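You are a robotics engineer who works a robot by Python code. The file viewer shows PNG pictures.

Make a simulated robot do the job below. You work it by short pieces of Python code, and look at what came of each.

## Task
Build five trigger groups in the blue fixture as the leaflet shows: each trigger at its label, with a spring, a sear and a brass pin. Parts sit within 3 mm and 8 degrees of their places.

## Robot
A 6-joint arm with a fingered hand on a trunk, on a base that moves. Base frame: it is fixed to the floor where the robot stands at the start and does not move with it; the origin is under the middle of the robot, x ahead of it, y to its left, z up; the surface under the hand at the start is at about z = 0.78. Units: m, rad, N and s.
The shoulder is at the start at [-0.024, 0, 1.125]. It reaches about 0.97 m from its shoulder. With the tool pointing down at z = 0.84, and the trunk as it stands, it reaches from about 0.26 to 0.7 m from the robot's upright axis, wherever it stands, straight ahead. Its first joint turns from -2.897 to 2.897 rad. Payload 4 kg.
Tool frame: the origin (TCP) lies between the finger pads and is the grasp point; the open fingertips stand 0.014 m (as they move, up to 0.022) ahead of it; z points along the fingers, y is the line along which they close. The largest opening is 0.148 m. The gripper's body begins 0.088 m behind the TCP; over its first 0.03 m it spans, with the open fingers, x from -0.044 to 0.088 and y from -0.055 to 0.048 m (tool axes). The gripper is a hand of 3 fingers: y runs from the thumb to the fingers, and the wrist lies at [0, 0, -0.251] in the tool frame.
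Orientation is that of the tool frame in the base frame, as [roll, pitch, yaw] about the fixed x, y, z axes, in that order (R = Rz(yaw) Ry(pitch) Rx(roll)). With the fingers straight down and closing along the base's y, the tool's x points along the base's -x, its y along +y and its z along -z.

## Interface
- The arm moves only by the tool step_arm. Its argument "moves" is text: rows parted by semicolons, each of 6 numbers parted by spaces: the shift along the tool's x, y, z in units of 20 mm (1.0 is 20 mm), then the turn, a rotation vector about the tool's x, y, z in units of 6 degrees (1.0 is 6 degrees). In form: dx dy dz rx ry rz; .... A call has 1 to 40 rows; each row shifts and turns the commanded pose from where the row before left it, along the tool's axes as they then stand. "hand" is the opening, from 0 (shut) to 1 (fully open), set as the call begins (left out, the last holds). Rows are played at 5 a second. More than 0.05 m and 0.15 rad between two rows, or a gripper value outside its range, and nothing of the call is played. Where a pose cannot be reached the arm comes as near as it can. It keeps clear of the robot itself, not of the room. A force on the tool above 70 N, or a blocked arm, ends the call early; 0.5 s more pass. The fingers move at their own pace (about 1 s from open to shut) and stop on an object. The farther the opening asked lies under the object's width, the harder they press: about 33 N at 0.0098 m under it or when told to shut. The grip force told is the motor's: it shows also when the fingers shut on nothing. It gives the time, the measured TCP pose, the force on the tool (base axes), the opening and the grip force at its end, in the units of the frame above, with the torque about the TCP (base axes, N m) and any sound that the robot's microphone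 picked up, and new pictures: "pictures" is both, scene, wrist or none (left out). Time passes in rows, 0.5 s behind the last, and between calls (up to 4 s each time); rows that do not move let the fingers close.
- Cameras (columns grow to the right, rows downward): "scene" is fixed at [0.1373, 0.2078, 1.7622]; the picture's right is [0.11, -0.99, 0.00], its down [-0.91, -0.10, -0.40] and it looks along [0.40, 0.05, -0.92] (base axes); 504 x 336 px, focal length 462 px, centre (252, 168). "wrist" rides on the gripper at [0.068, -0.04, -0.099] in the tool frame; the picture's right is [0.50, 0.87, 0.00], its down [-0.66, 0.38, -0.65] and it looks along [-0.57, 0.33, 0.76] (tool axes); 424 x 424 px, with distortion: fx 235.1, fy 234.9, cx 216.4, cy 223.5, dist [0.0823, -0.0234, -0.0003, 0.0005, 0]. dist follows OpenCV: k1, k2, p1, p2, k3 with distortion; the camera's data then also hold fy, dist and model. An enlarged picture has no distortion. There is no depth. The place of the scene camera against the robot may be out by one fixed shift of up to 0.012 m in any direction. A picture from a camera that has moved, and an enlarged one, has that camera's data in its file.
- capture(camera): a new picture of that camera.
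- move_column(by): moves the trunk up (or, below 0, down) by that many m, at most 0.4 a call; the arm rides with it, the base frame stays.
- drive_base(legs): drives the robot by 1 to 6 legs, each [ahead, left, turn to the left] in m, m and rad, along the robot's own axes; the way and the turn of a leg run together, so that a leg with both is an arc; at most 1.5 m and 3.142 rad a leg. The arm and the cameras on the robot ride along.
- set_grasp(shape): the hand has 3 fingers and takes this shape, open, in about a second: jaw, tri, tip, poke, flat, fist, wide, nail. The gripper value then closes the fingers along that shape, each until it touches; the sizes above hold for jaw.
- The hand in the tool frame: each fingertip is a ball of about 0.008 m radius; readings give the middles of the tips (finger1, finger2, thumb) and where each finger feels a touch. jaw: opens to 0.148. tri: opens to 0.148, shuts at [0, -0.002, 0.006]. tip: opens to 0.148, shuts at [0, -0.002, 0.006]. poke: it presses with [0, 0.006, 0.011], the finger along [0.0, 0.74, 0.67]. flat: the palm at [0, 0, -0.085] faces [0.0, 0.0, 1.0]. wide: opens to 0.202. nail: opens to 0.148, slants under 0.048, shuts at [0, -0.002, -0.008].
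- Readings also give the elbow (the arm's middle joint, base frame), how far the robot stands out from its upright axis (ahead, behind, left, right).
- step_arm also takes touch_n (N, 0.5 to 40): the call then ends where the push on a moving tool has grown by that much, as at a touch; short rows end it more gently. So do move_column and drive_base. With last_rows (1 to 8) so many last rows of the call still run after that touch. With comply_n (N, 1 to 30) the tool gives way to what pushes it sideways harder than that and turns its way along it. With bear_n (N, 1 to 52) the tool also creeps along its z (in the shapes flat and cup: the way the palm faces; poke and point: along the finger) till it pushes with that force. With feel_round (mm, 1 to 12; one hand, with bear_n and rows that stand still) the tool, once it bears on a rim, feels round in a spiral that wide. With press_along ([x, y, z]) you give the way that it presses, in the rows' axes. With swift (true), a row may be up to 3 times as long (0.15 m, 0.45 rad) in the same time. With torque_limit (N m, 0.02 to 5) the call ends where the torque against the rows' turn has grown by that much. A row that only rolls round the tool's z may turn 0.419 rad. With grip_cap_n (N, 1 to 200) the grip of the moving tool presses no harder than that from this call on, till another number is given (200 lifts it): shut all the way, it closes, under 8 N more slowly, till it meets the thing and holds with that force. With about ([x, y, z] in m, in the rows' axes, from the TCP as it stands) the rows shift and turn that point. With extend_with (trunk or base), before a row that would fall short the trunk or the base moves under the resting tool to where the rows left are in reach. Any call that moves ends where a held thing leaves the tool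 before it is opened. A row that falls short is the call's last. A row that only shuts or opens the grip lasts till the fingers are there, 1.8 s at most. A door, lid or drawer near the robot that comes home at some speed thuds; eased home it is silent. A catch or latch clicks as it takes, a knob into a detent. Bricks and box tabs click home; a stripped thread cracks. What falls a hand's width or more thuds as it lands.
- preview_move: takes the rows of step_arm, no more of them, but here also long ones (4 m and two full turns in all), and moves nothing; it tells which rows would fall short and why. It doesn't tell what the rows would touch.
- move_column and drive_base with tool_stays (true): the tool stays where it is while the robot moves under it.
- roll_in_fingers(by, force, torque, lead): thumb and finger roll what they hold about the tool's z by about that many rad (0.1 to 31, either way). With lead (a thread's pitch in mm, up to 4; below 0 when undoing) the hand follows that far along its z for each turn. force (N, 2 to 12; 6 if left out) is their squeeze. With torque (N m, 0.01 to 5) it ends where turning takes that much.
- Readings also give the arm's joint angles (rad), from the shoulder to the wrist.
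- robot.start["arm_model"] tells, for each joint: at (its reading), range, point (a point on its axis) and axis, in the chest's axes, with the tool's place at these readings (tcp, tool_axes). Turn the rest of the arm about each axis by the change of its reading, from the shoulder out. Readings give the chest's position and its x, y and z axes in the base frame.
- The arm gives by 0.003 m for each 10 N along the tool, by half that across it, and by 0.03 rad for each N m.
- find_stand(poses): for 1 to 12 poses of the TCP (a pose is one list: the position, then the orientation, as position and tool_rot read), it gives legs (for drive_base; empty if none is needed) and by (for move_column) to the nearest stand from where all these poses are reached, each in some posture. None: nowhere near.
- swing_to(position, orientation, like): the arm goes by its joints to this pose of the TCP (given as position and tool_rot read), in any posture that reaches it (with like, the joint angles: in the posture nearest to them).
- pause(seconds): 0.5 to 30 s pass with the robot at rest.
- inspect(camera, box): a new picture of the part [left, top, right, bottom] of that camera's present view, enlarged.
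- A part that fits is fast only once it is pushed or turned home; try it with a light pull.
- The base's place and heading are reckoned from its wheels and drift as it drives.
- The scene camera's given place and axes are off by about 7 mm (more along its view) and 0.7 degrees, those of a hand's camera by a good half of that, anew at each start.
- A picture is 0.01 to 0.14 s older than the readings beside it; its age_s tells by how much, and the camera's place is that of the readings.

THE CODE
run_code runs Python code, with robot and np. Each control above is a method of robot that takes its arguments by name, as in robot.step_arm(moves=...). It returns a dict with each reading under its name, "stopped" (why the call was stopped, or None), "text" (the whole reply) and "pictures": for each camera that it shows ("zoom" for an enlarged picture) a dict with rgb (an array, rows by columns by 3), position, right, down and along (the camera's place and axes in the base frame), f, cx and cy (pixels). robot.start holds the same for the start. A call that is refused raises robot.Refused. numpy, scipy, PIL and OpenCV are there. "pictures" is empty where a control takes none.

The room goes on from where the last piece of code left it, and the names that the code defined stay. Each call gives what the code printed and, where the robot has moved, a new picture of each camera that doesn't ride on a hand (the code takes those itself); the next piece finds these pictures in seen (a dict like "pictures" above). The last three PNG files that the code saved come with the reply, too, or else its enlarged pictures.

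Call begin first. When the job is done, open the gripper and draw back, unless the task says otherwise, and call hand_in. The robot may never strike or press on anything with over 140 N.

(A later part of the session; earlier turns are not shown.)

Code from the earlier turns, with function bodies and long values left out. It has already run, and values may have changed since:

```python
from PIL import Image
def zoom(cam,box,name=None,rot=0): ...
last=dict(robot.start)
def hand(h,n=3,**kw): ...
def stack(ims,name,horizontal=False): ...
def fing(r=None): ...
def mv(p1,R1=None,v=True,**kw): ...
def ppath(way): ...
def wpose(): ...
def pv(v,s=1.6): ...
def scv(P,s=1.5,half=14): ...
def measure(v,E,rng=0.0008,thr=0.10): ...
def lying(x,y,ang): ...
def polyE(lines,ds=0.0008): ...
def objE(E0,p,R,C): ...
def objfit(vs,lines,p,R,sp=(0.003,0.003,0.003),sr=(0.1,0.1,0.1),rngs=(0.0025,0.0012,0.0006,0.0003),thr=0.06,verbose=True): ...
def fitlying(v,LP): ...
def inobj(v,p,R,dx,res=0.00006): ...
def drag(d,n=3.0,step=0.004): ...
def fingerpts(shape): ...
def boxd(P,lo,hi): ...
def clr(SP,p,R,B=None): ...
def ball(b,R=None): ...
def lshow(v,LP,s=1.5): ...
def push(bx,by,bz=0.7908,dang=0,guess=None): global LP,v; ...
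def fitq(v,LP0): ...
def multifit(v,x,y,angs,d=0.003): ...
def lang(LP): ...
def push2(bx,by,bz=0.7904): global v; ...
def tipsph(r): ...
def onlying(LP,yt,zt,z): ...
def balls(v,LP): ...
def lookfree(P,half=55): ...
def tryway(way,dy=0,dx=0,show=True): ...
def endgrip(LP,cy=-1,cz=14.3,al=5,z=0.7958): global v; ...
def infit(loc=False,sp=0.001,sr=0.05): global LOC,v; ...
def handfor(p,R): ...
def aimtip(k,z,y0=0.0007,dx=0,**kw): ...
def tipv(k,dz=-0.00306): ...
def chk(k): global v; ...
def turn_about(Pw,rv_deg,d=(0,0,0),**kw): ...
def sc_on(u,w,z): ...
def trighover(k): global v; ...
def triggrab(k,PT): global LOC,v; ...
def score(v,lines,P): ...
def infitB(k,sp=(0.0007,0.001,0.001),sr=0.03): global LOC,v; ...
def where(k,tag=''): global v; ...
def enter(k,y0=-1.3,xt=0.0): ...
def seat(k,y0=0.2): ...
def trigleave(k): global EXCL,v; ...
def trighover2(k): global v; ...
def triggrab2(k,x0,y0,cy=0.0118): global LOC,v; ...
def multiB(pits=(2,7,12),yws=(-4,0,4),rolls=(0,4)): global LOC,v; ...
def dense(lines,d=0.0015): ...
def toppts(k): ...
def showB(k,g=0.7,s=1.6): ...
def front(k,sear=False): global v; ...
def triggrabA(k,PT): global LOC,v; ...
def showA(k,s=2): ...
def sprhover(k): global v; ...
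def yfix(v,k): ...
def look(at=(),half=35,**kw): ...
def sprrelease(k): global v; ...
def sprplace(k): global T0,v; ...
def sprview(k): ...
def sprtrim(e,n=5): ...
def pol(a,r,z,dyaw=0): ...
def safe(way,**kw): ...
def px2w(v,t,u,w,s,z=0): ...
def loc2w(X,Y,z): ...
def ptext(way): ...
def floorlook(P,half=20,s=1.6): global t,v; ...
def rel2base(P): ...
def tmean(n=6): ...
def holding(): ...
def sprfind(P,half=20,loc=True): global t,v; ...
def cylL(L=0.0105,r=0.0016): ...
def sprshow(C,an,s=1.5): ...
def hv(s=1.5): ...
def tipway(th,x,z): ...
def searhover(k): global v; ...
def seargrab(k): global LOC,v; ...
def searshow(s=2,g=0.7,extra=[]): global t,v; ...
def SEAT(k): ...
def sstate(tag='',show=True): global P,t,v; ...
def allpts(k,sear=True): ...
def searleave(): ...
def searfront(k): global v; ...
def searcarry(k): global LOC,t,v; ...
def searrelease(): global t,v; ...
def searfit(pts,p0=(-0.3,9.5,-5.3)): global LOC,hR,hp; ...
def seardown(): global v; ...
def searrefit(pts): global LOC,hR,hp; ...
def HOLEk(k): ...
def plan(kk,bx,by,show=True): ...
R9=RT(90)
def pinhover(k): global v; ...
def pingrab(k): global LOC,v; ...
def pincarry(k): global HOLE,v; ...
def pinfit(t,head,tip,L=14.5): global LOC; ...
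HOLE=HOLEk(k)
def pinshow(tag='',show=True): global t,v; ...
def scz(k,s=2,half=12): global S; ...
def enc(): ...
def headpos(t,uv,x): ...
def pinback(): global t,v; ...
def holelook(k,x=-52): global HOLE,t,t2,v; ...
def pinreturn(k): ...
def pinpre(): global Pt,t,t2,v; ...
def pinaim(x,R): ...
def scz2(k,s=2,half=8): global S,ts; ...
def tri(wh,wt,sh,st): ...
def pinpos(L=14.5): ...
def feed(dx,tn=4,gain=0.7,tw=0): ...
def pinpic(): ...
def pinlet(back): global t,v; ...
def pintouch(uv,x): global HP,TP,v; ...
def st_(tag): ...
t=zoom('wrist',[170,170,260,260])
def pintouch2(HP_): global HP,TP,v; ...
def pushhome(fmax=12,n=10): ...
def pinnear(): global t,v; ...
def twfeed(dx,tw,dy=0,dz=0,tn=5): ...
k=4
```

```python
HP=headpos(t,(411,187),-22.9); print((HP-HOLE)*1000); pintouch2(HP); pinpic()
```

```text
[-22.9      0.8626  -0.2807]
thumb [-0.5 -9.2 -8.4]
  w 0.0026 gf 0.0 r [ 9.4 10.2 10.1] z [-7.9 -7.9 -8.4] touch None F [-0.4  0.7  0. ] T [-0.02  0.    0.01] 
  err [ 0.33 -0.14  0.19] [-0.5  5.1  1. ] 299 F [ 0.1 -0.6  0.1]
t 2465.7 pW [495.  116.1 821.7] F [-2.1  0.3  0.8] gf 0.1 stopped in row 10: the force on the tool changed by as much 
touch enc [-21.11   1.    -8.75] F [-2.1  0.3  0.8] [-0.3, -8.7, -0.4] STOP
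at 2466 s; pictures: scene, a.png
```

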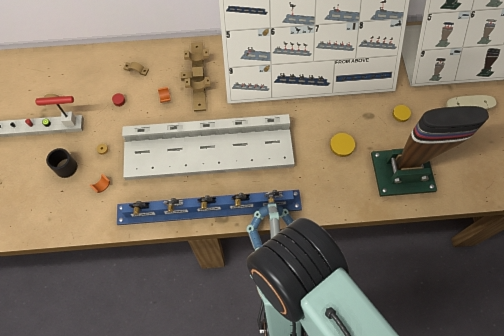

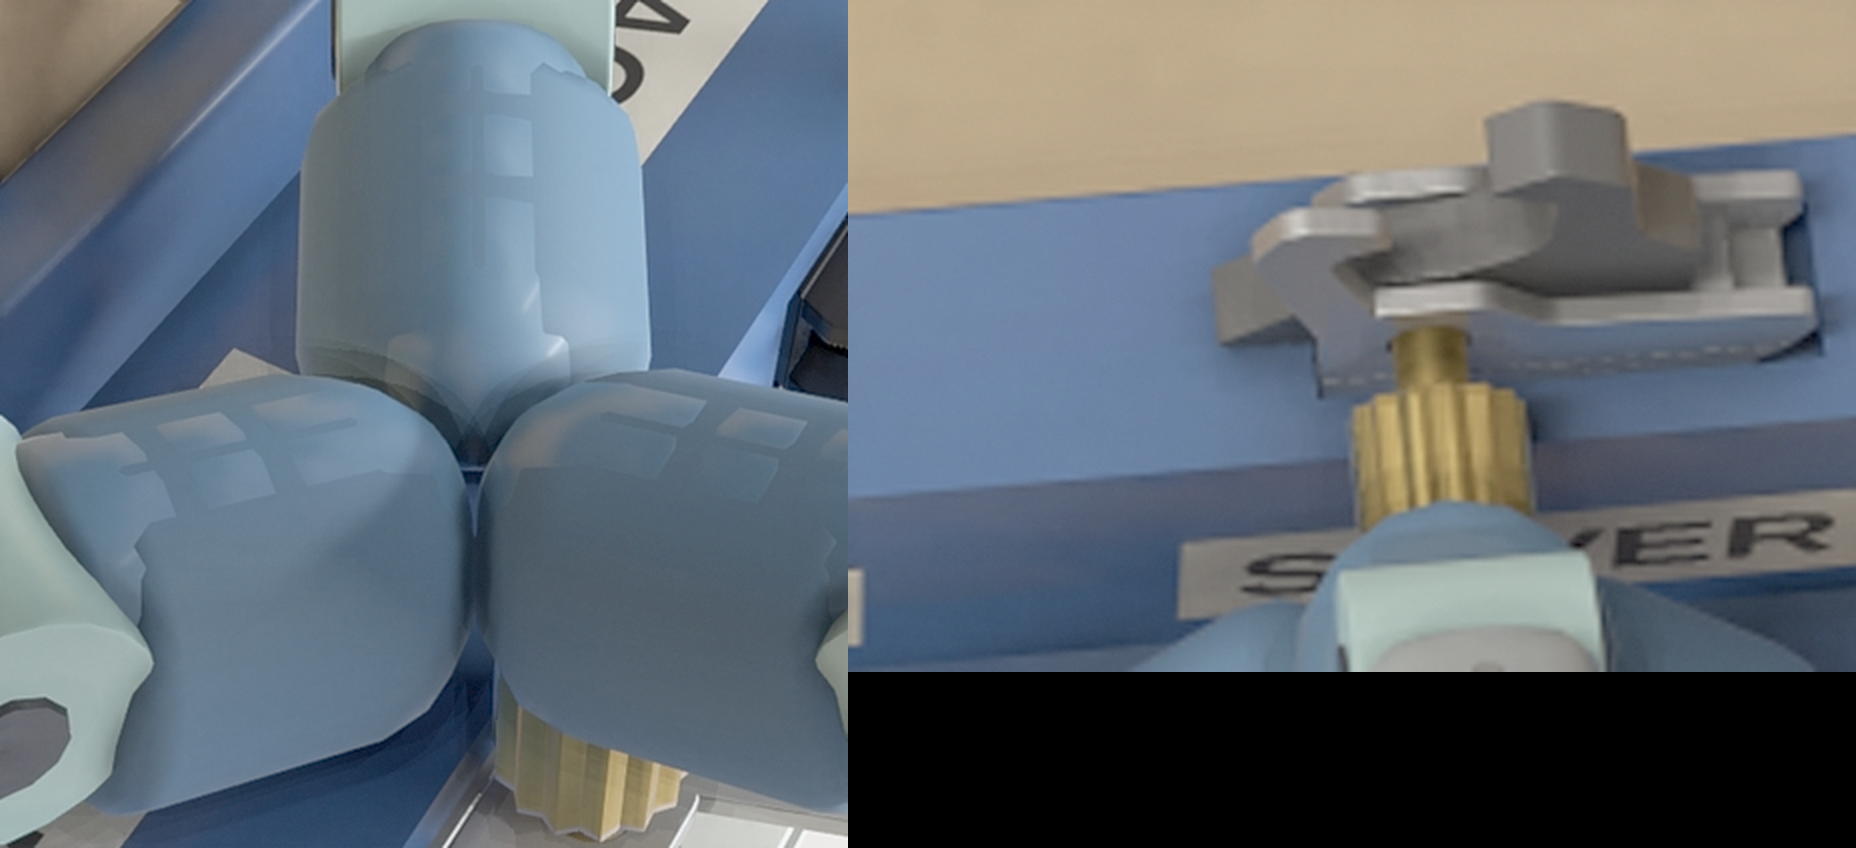

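```python
ok=pushhome(9.5,n=10); print(ok); pinpic()
```

```text
0 enc [-21.31   1.04  -8.75] F [-3.7  0.5 -0.3] [0.9, -7.7, -0.6] None
1 enc [-21.5    2.1   -8.85] F [-2.3 -0.6 -0.3] [1.9, -7.0, -1.0] None
2 enc [-20.39   0.54  -8.95] F [-4.7  0.1  0.5] [0.6, -8.9, -0.3] None
3 enc [-20.1    0.48  -9.05] F [-6.4 -0.4 -0.1] [1.5, -7.2, -1.0] None
4 enc [-19.76   1.13  -9.25] F [-6.6  0.1 -0.2] [0.7, -6.2, 0.1] None
** 2473.7 heard: snap
5 enc [-18.43   0.65  -9.05] F [-4.3  0.  -0.4] [1.3, -5.6, 0.3] None
True
at 2474 s; pictures: scene, a.png
```

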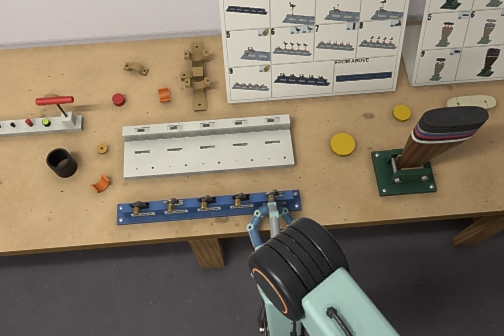

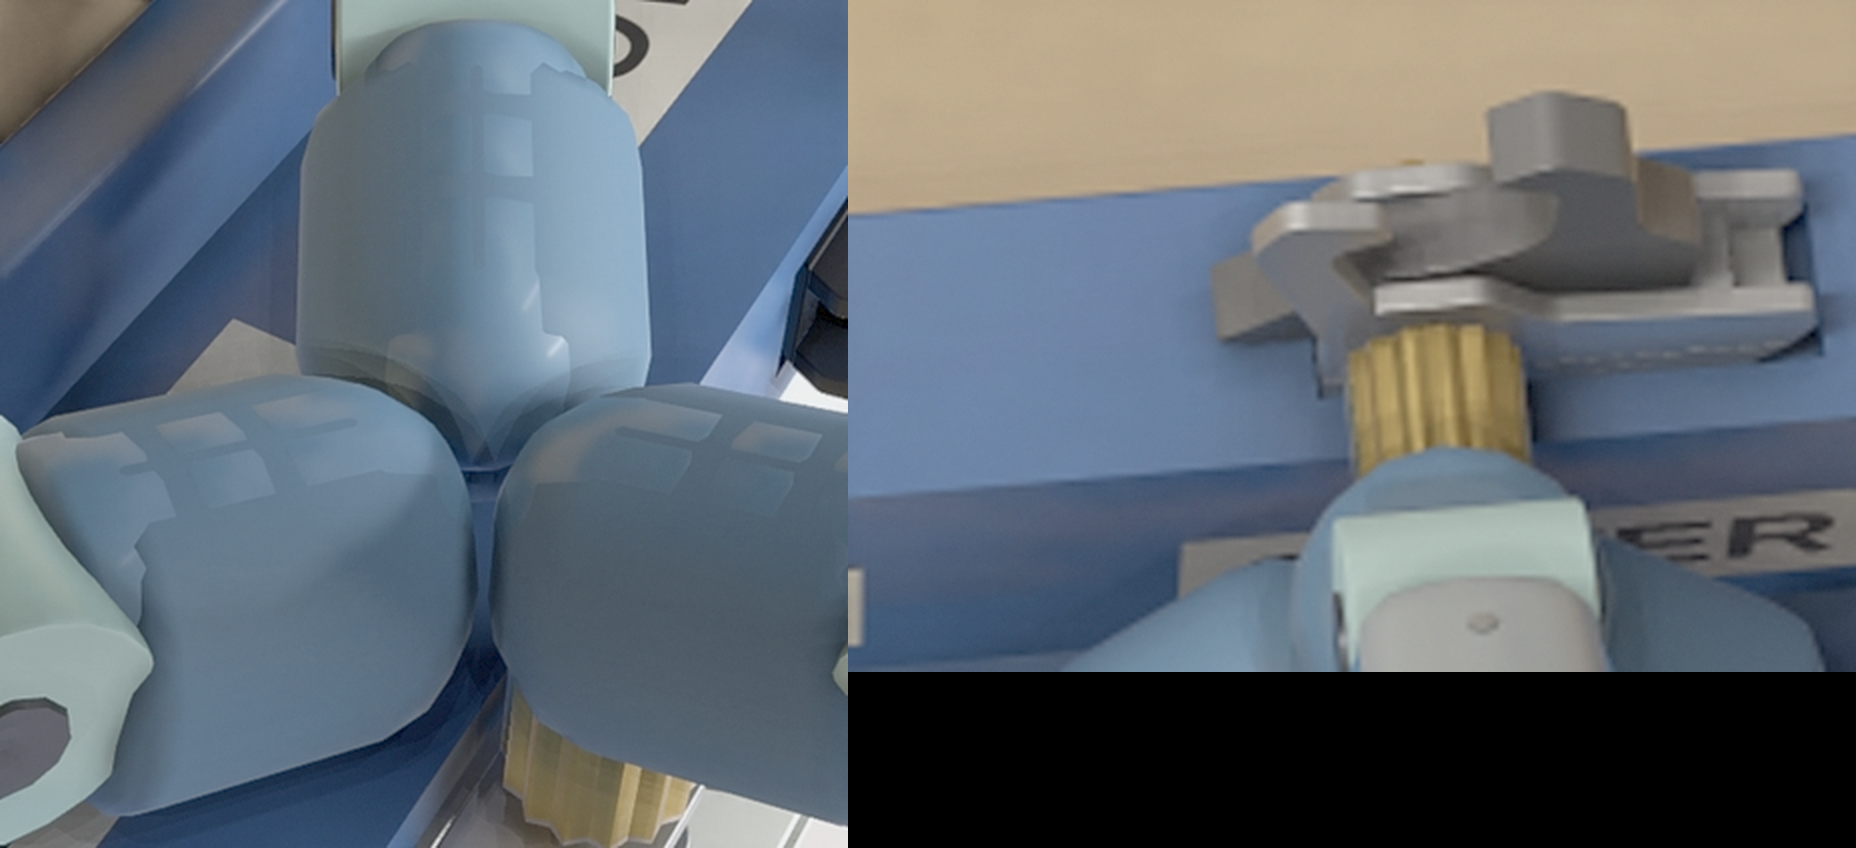

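```python
pushhome(8.2,n=6); pinback()
```

```text
0 enc [-16.17   0.69  -8.65] F [-4.9  0.4 -0.1] [1.2, -7.2, -1.2] None
1 enc [-16.61  -0.44  -8.95] F [-5.7  0.6  0.4] [1.4, -7.0, -0.1] None
2 enc [-16.61  -0.44  -8.95] F [-5.4 -0.1  0.5] [0.9, -7.4, -0.6] None
3 enc [-16.2   -0.43  -8.95] F [-7.  -0.1  1.2] [0.6, -8.9, -1.2] None
4 enc [-16.28  -0.31  -8.35] F [-9.3 -1.6  1.9] [0.6, -6.7, -1.4] None
look: TCP [466.18 115.7  830.99] corr [ 0.1  0.6  0.3  2.1 -0.1  1.4] edges (311, 0.88)
fit shift [-0.03 -0.13 -0.11] turn [ 0.1 -0.4  0. ] n 85 / 101 inl 0.84
[ 0.17  0.46 -0.11]
at 2485 s; pictures: scene, b.png
```

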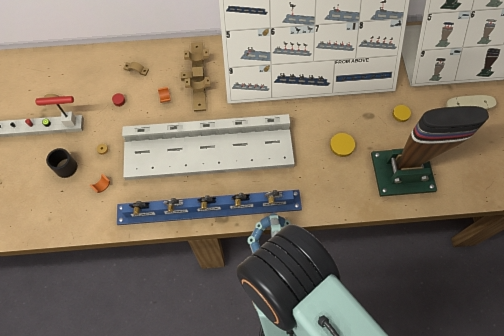

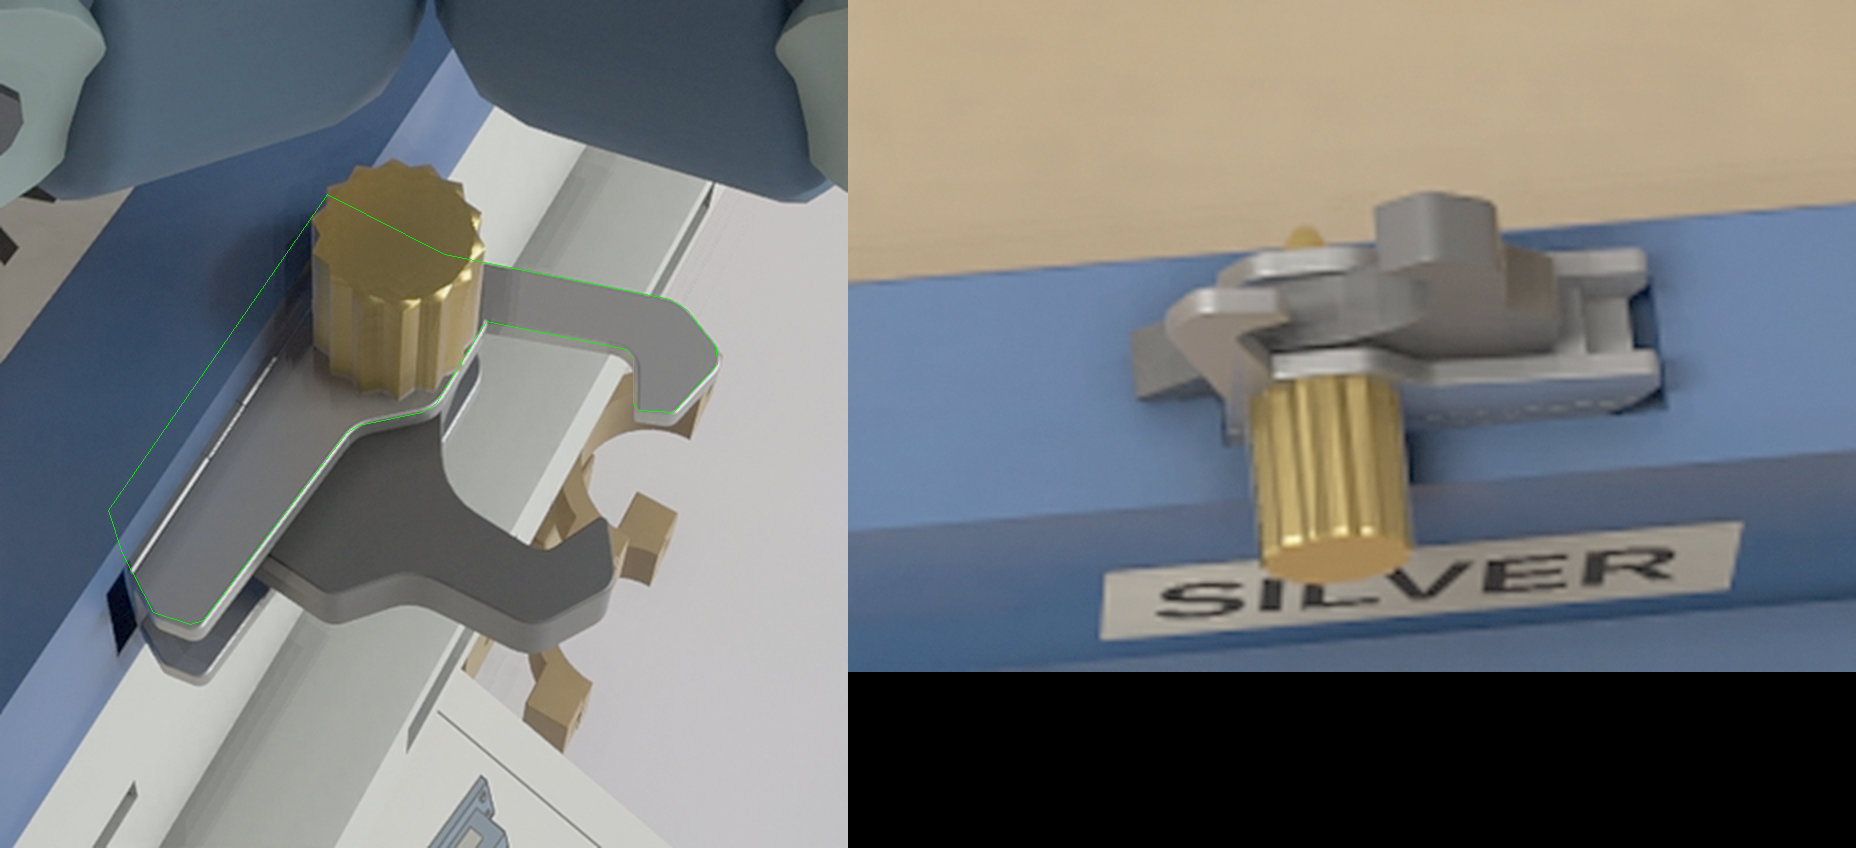

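```python
pinreturn(4)
```

```text
every row is in reach
[-0.243, 0.885, 0.0, 1.07, -0.037, 1.052, -2.883]
look: TCP [616.65  71.58 901.3 ] corr [-0.5  1.2 -0.5  0.4 -0.1  0.6] edges (426, 0.97)
at 2494 s; pictures: scene, 6711_zoom.png, 6712_zoom.png, 6713_zoom.png
```

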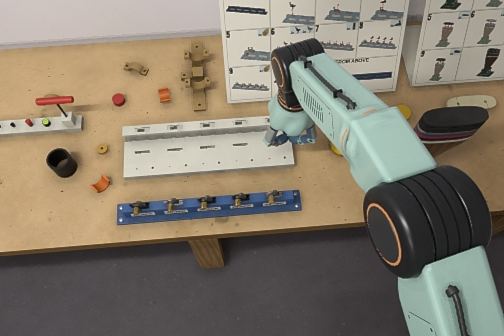

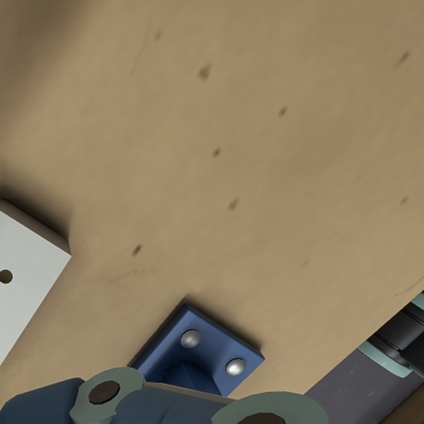

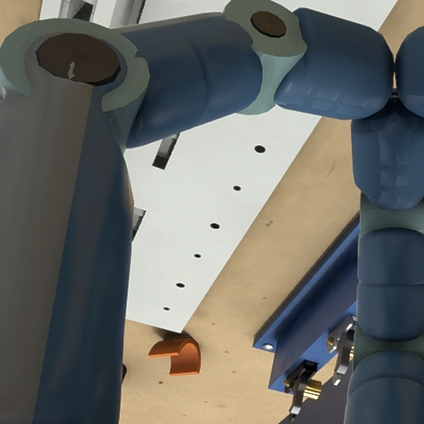

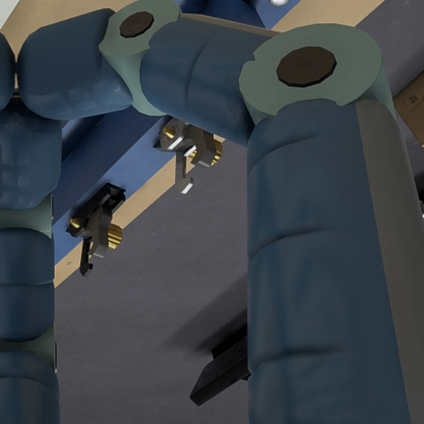

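```python
ims=[scz(i,s=1,half=13) for i in range(5)]
print([i.size for i in ims])
row1=stack(ims[:3],None,True); row2=stack(ims[3:],None,True)
stack([row1,row2],'a.png')
p=zoom('scene',[110,165,310,235]); Image.fromarray(np.asarray(p['rgb']).astype(np.uint8)).resize((p['rgb'].shape[1]*3,p['rgb'].shape[0]*3),Image.LANCZOS).save('b.png')
```

```text
[(504, 336), (504, 336), (504, 336), (504, 336), (504, 336)]
at 2494 s; pictures: a.png, b.png
```

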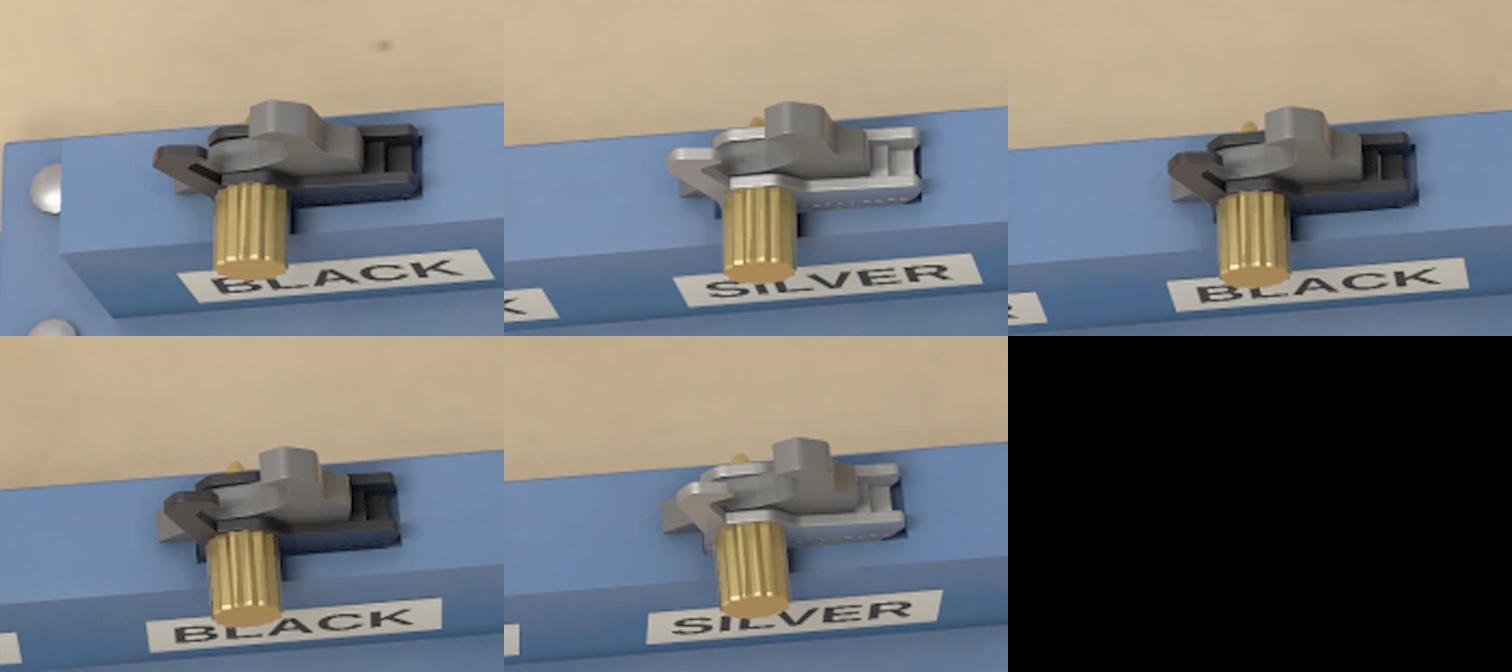

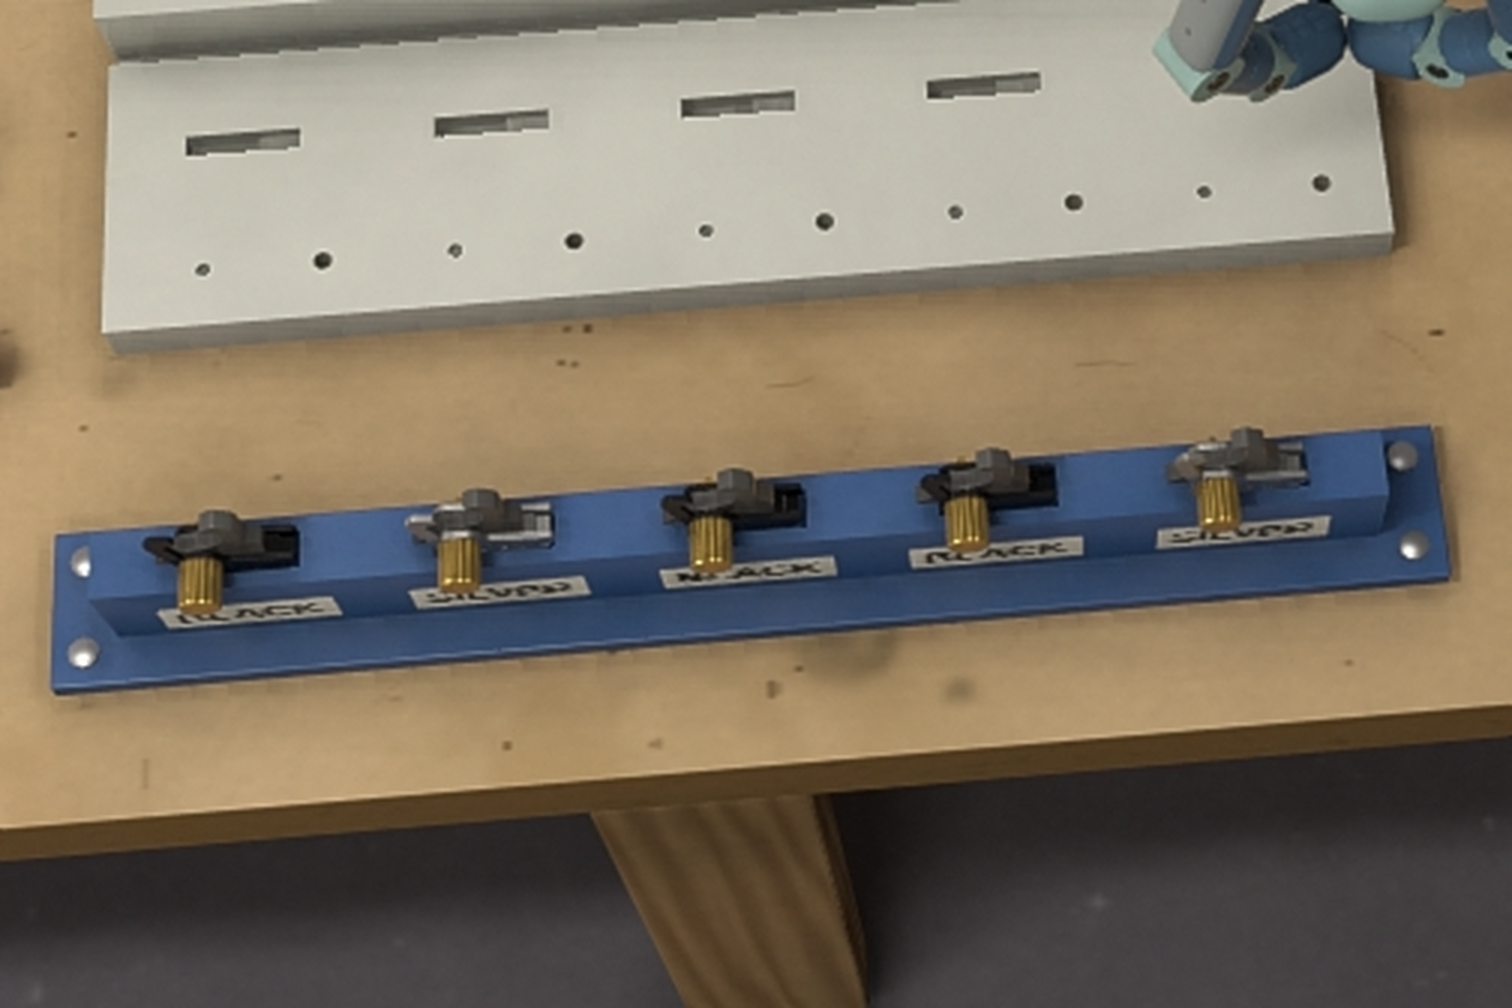

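```python
p,R=wpose(); print(p)
way=[(p+[0,0,0.08],R9),(np.r_[0.40,0.06,1.02],R9)]
s=ppath(way); print(s)
if s.startswith('every'):
    r=mv(*way[0],v=False); print(r['stopped'])
    hand(1.0)
    r=mv(*way[1],v=False); print(r['stopped'])
print(wpose()[0], last['opening'] if 'opening' in last else '')
p=zoom('scene',[215,0,410,110]); Image.fromarray(np.asarray(p['rgb']).astype(np.uint8)).resize((p['rgb'].shape[1]*3,p['rgb'].shape[0]*3),Image.LANCZOS).save('a.png')
s0=Image.fromarray(np.asarray(robot.start['pictures']['scene']['rgb']).astype(np.uint8)).resize((882,588),Image.LANCZOS)
s1=Image.fromarray(np.asarray(robot.capture(camera='scene')['pictures']['scene']['rgb']).astype(np.uint8)).resize((882,588),Image.LANCZOS)
stack([s0,s1],'b.png',True)
```

```text
[0.6167 0.0716 0.9013]
every row is in reach
None
None
[0.3999 0.0567 1.0163]
at 2499 s; pictures: scene, a.png, b.png
```

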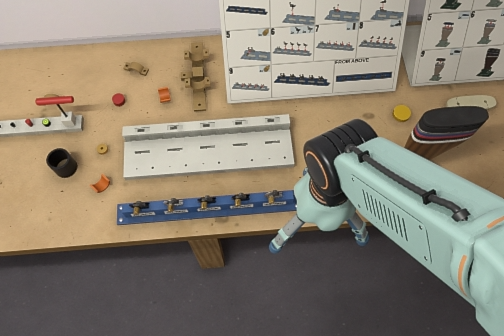

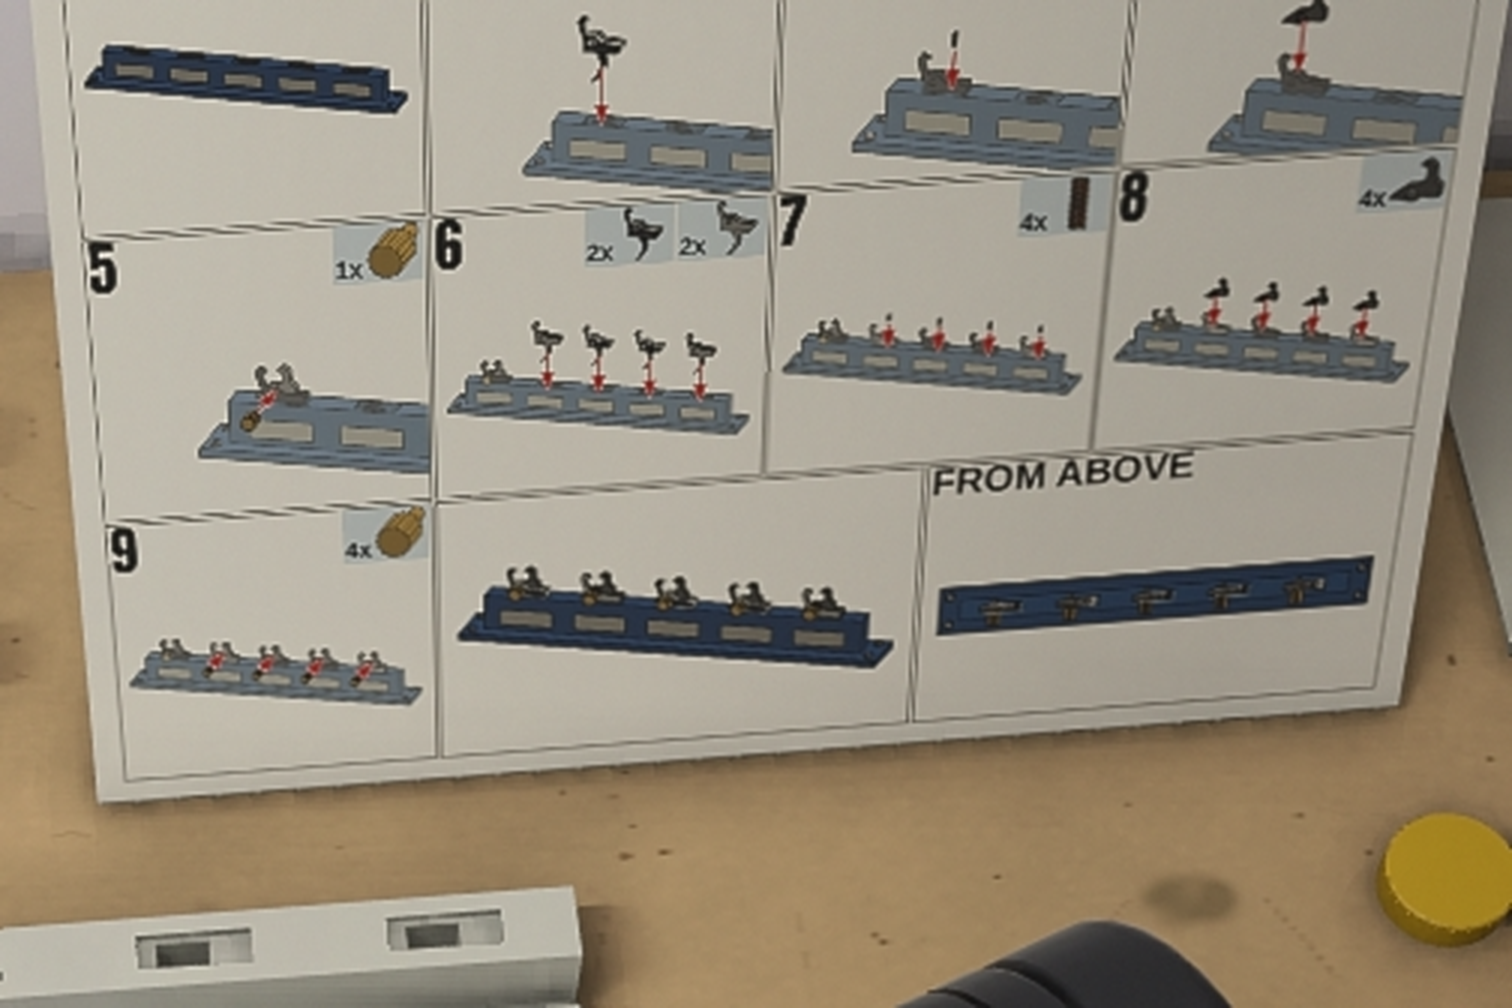

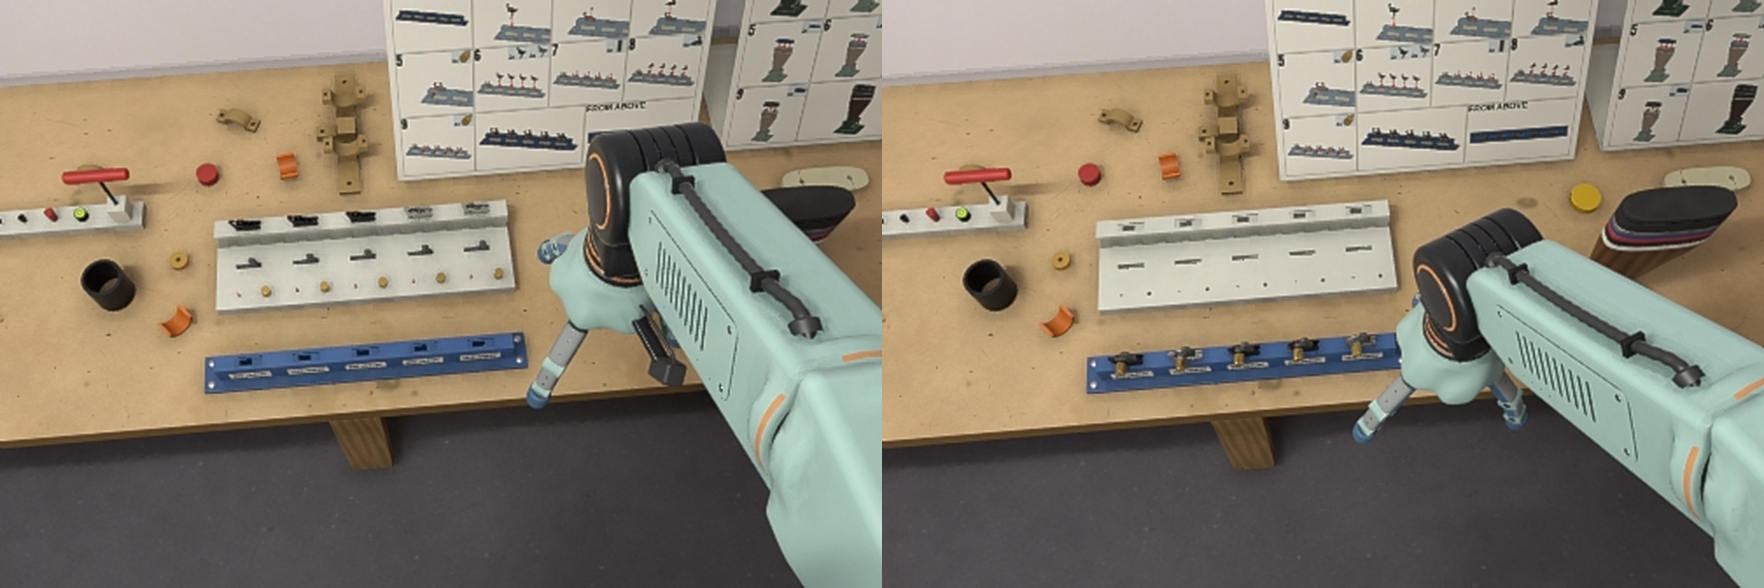

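```python
r=robot.pause(seconds=5); print(r['text'][:400])
ims=[scz(i,s=1,half=13) for i in range(5)]
stack([stack(ims[:3],None,True),stack(ims[3:],None,True)],'a.png')
```

```text
clock: 2504.3
position: [0.3805, 0.1309, 1.016]
tool_rot: [-3.136, 0.003, -1.363]
force: [-1.0, -0.3, -0.1]
mean force: [-0.04, -0.03, 0.05]
torque: [-0.01, 0.0, -0.01]
width: 0.1476
gripper_force: 0.1
shape: nail
fingertips: [[0.0712, 0.0411, 0.0064], [-0.071, 0.0408, 0.0058], [-0.0001, -0.0815, 0.0062]]
joint angles: [-0.346, 0.208, 0.0, 1.946, -0.061, 0.855, -2.759]
elbow: [0.1392, -0.0274, 1.4
at 2504 s; pictures: scene, a.png
```

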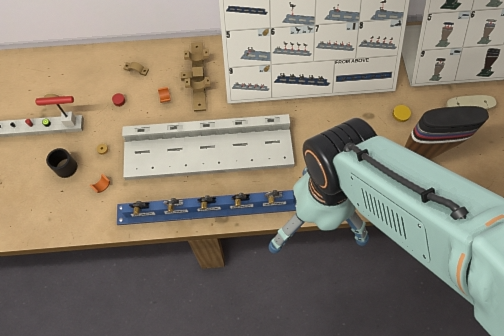

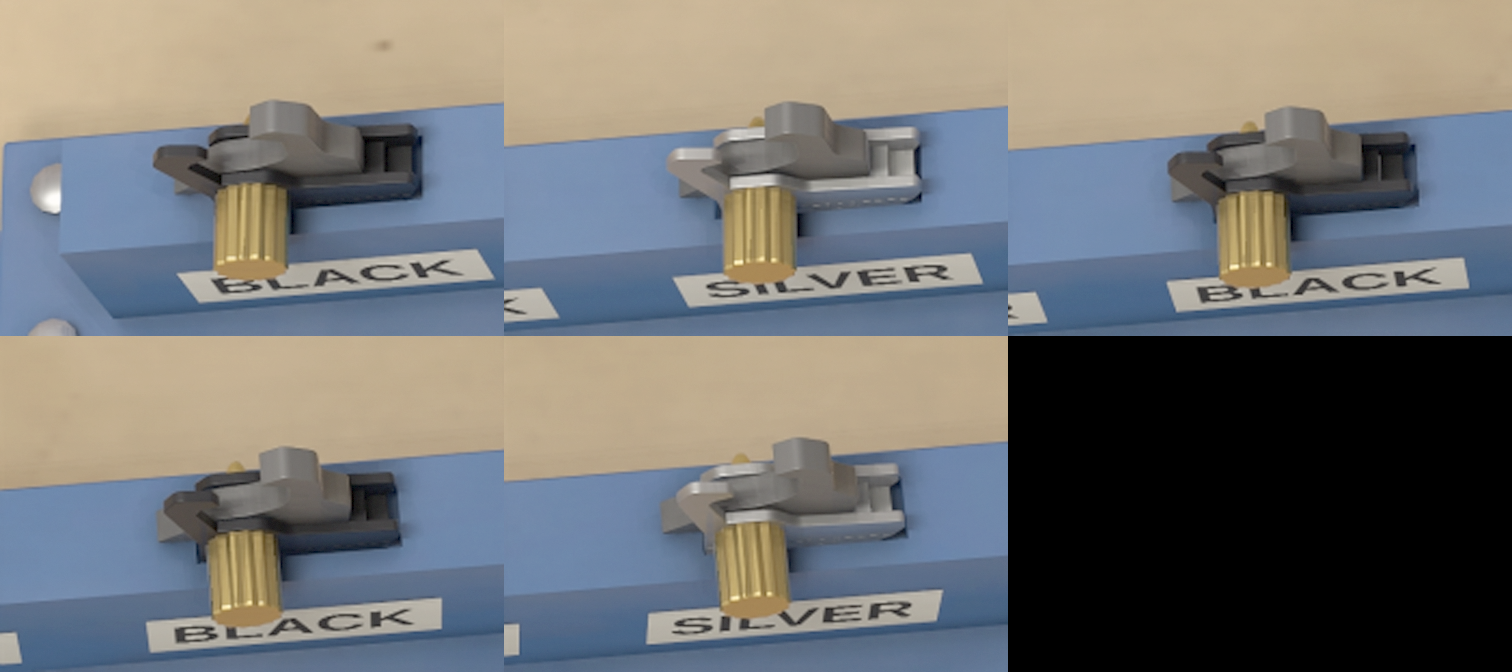

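Request:
hand_in()

```text
Handed in.
```

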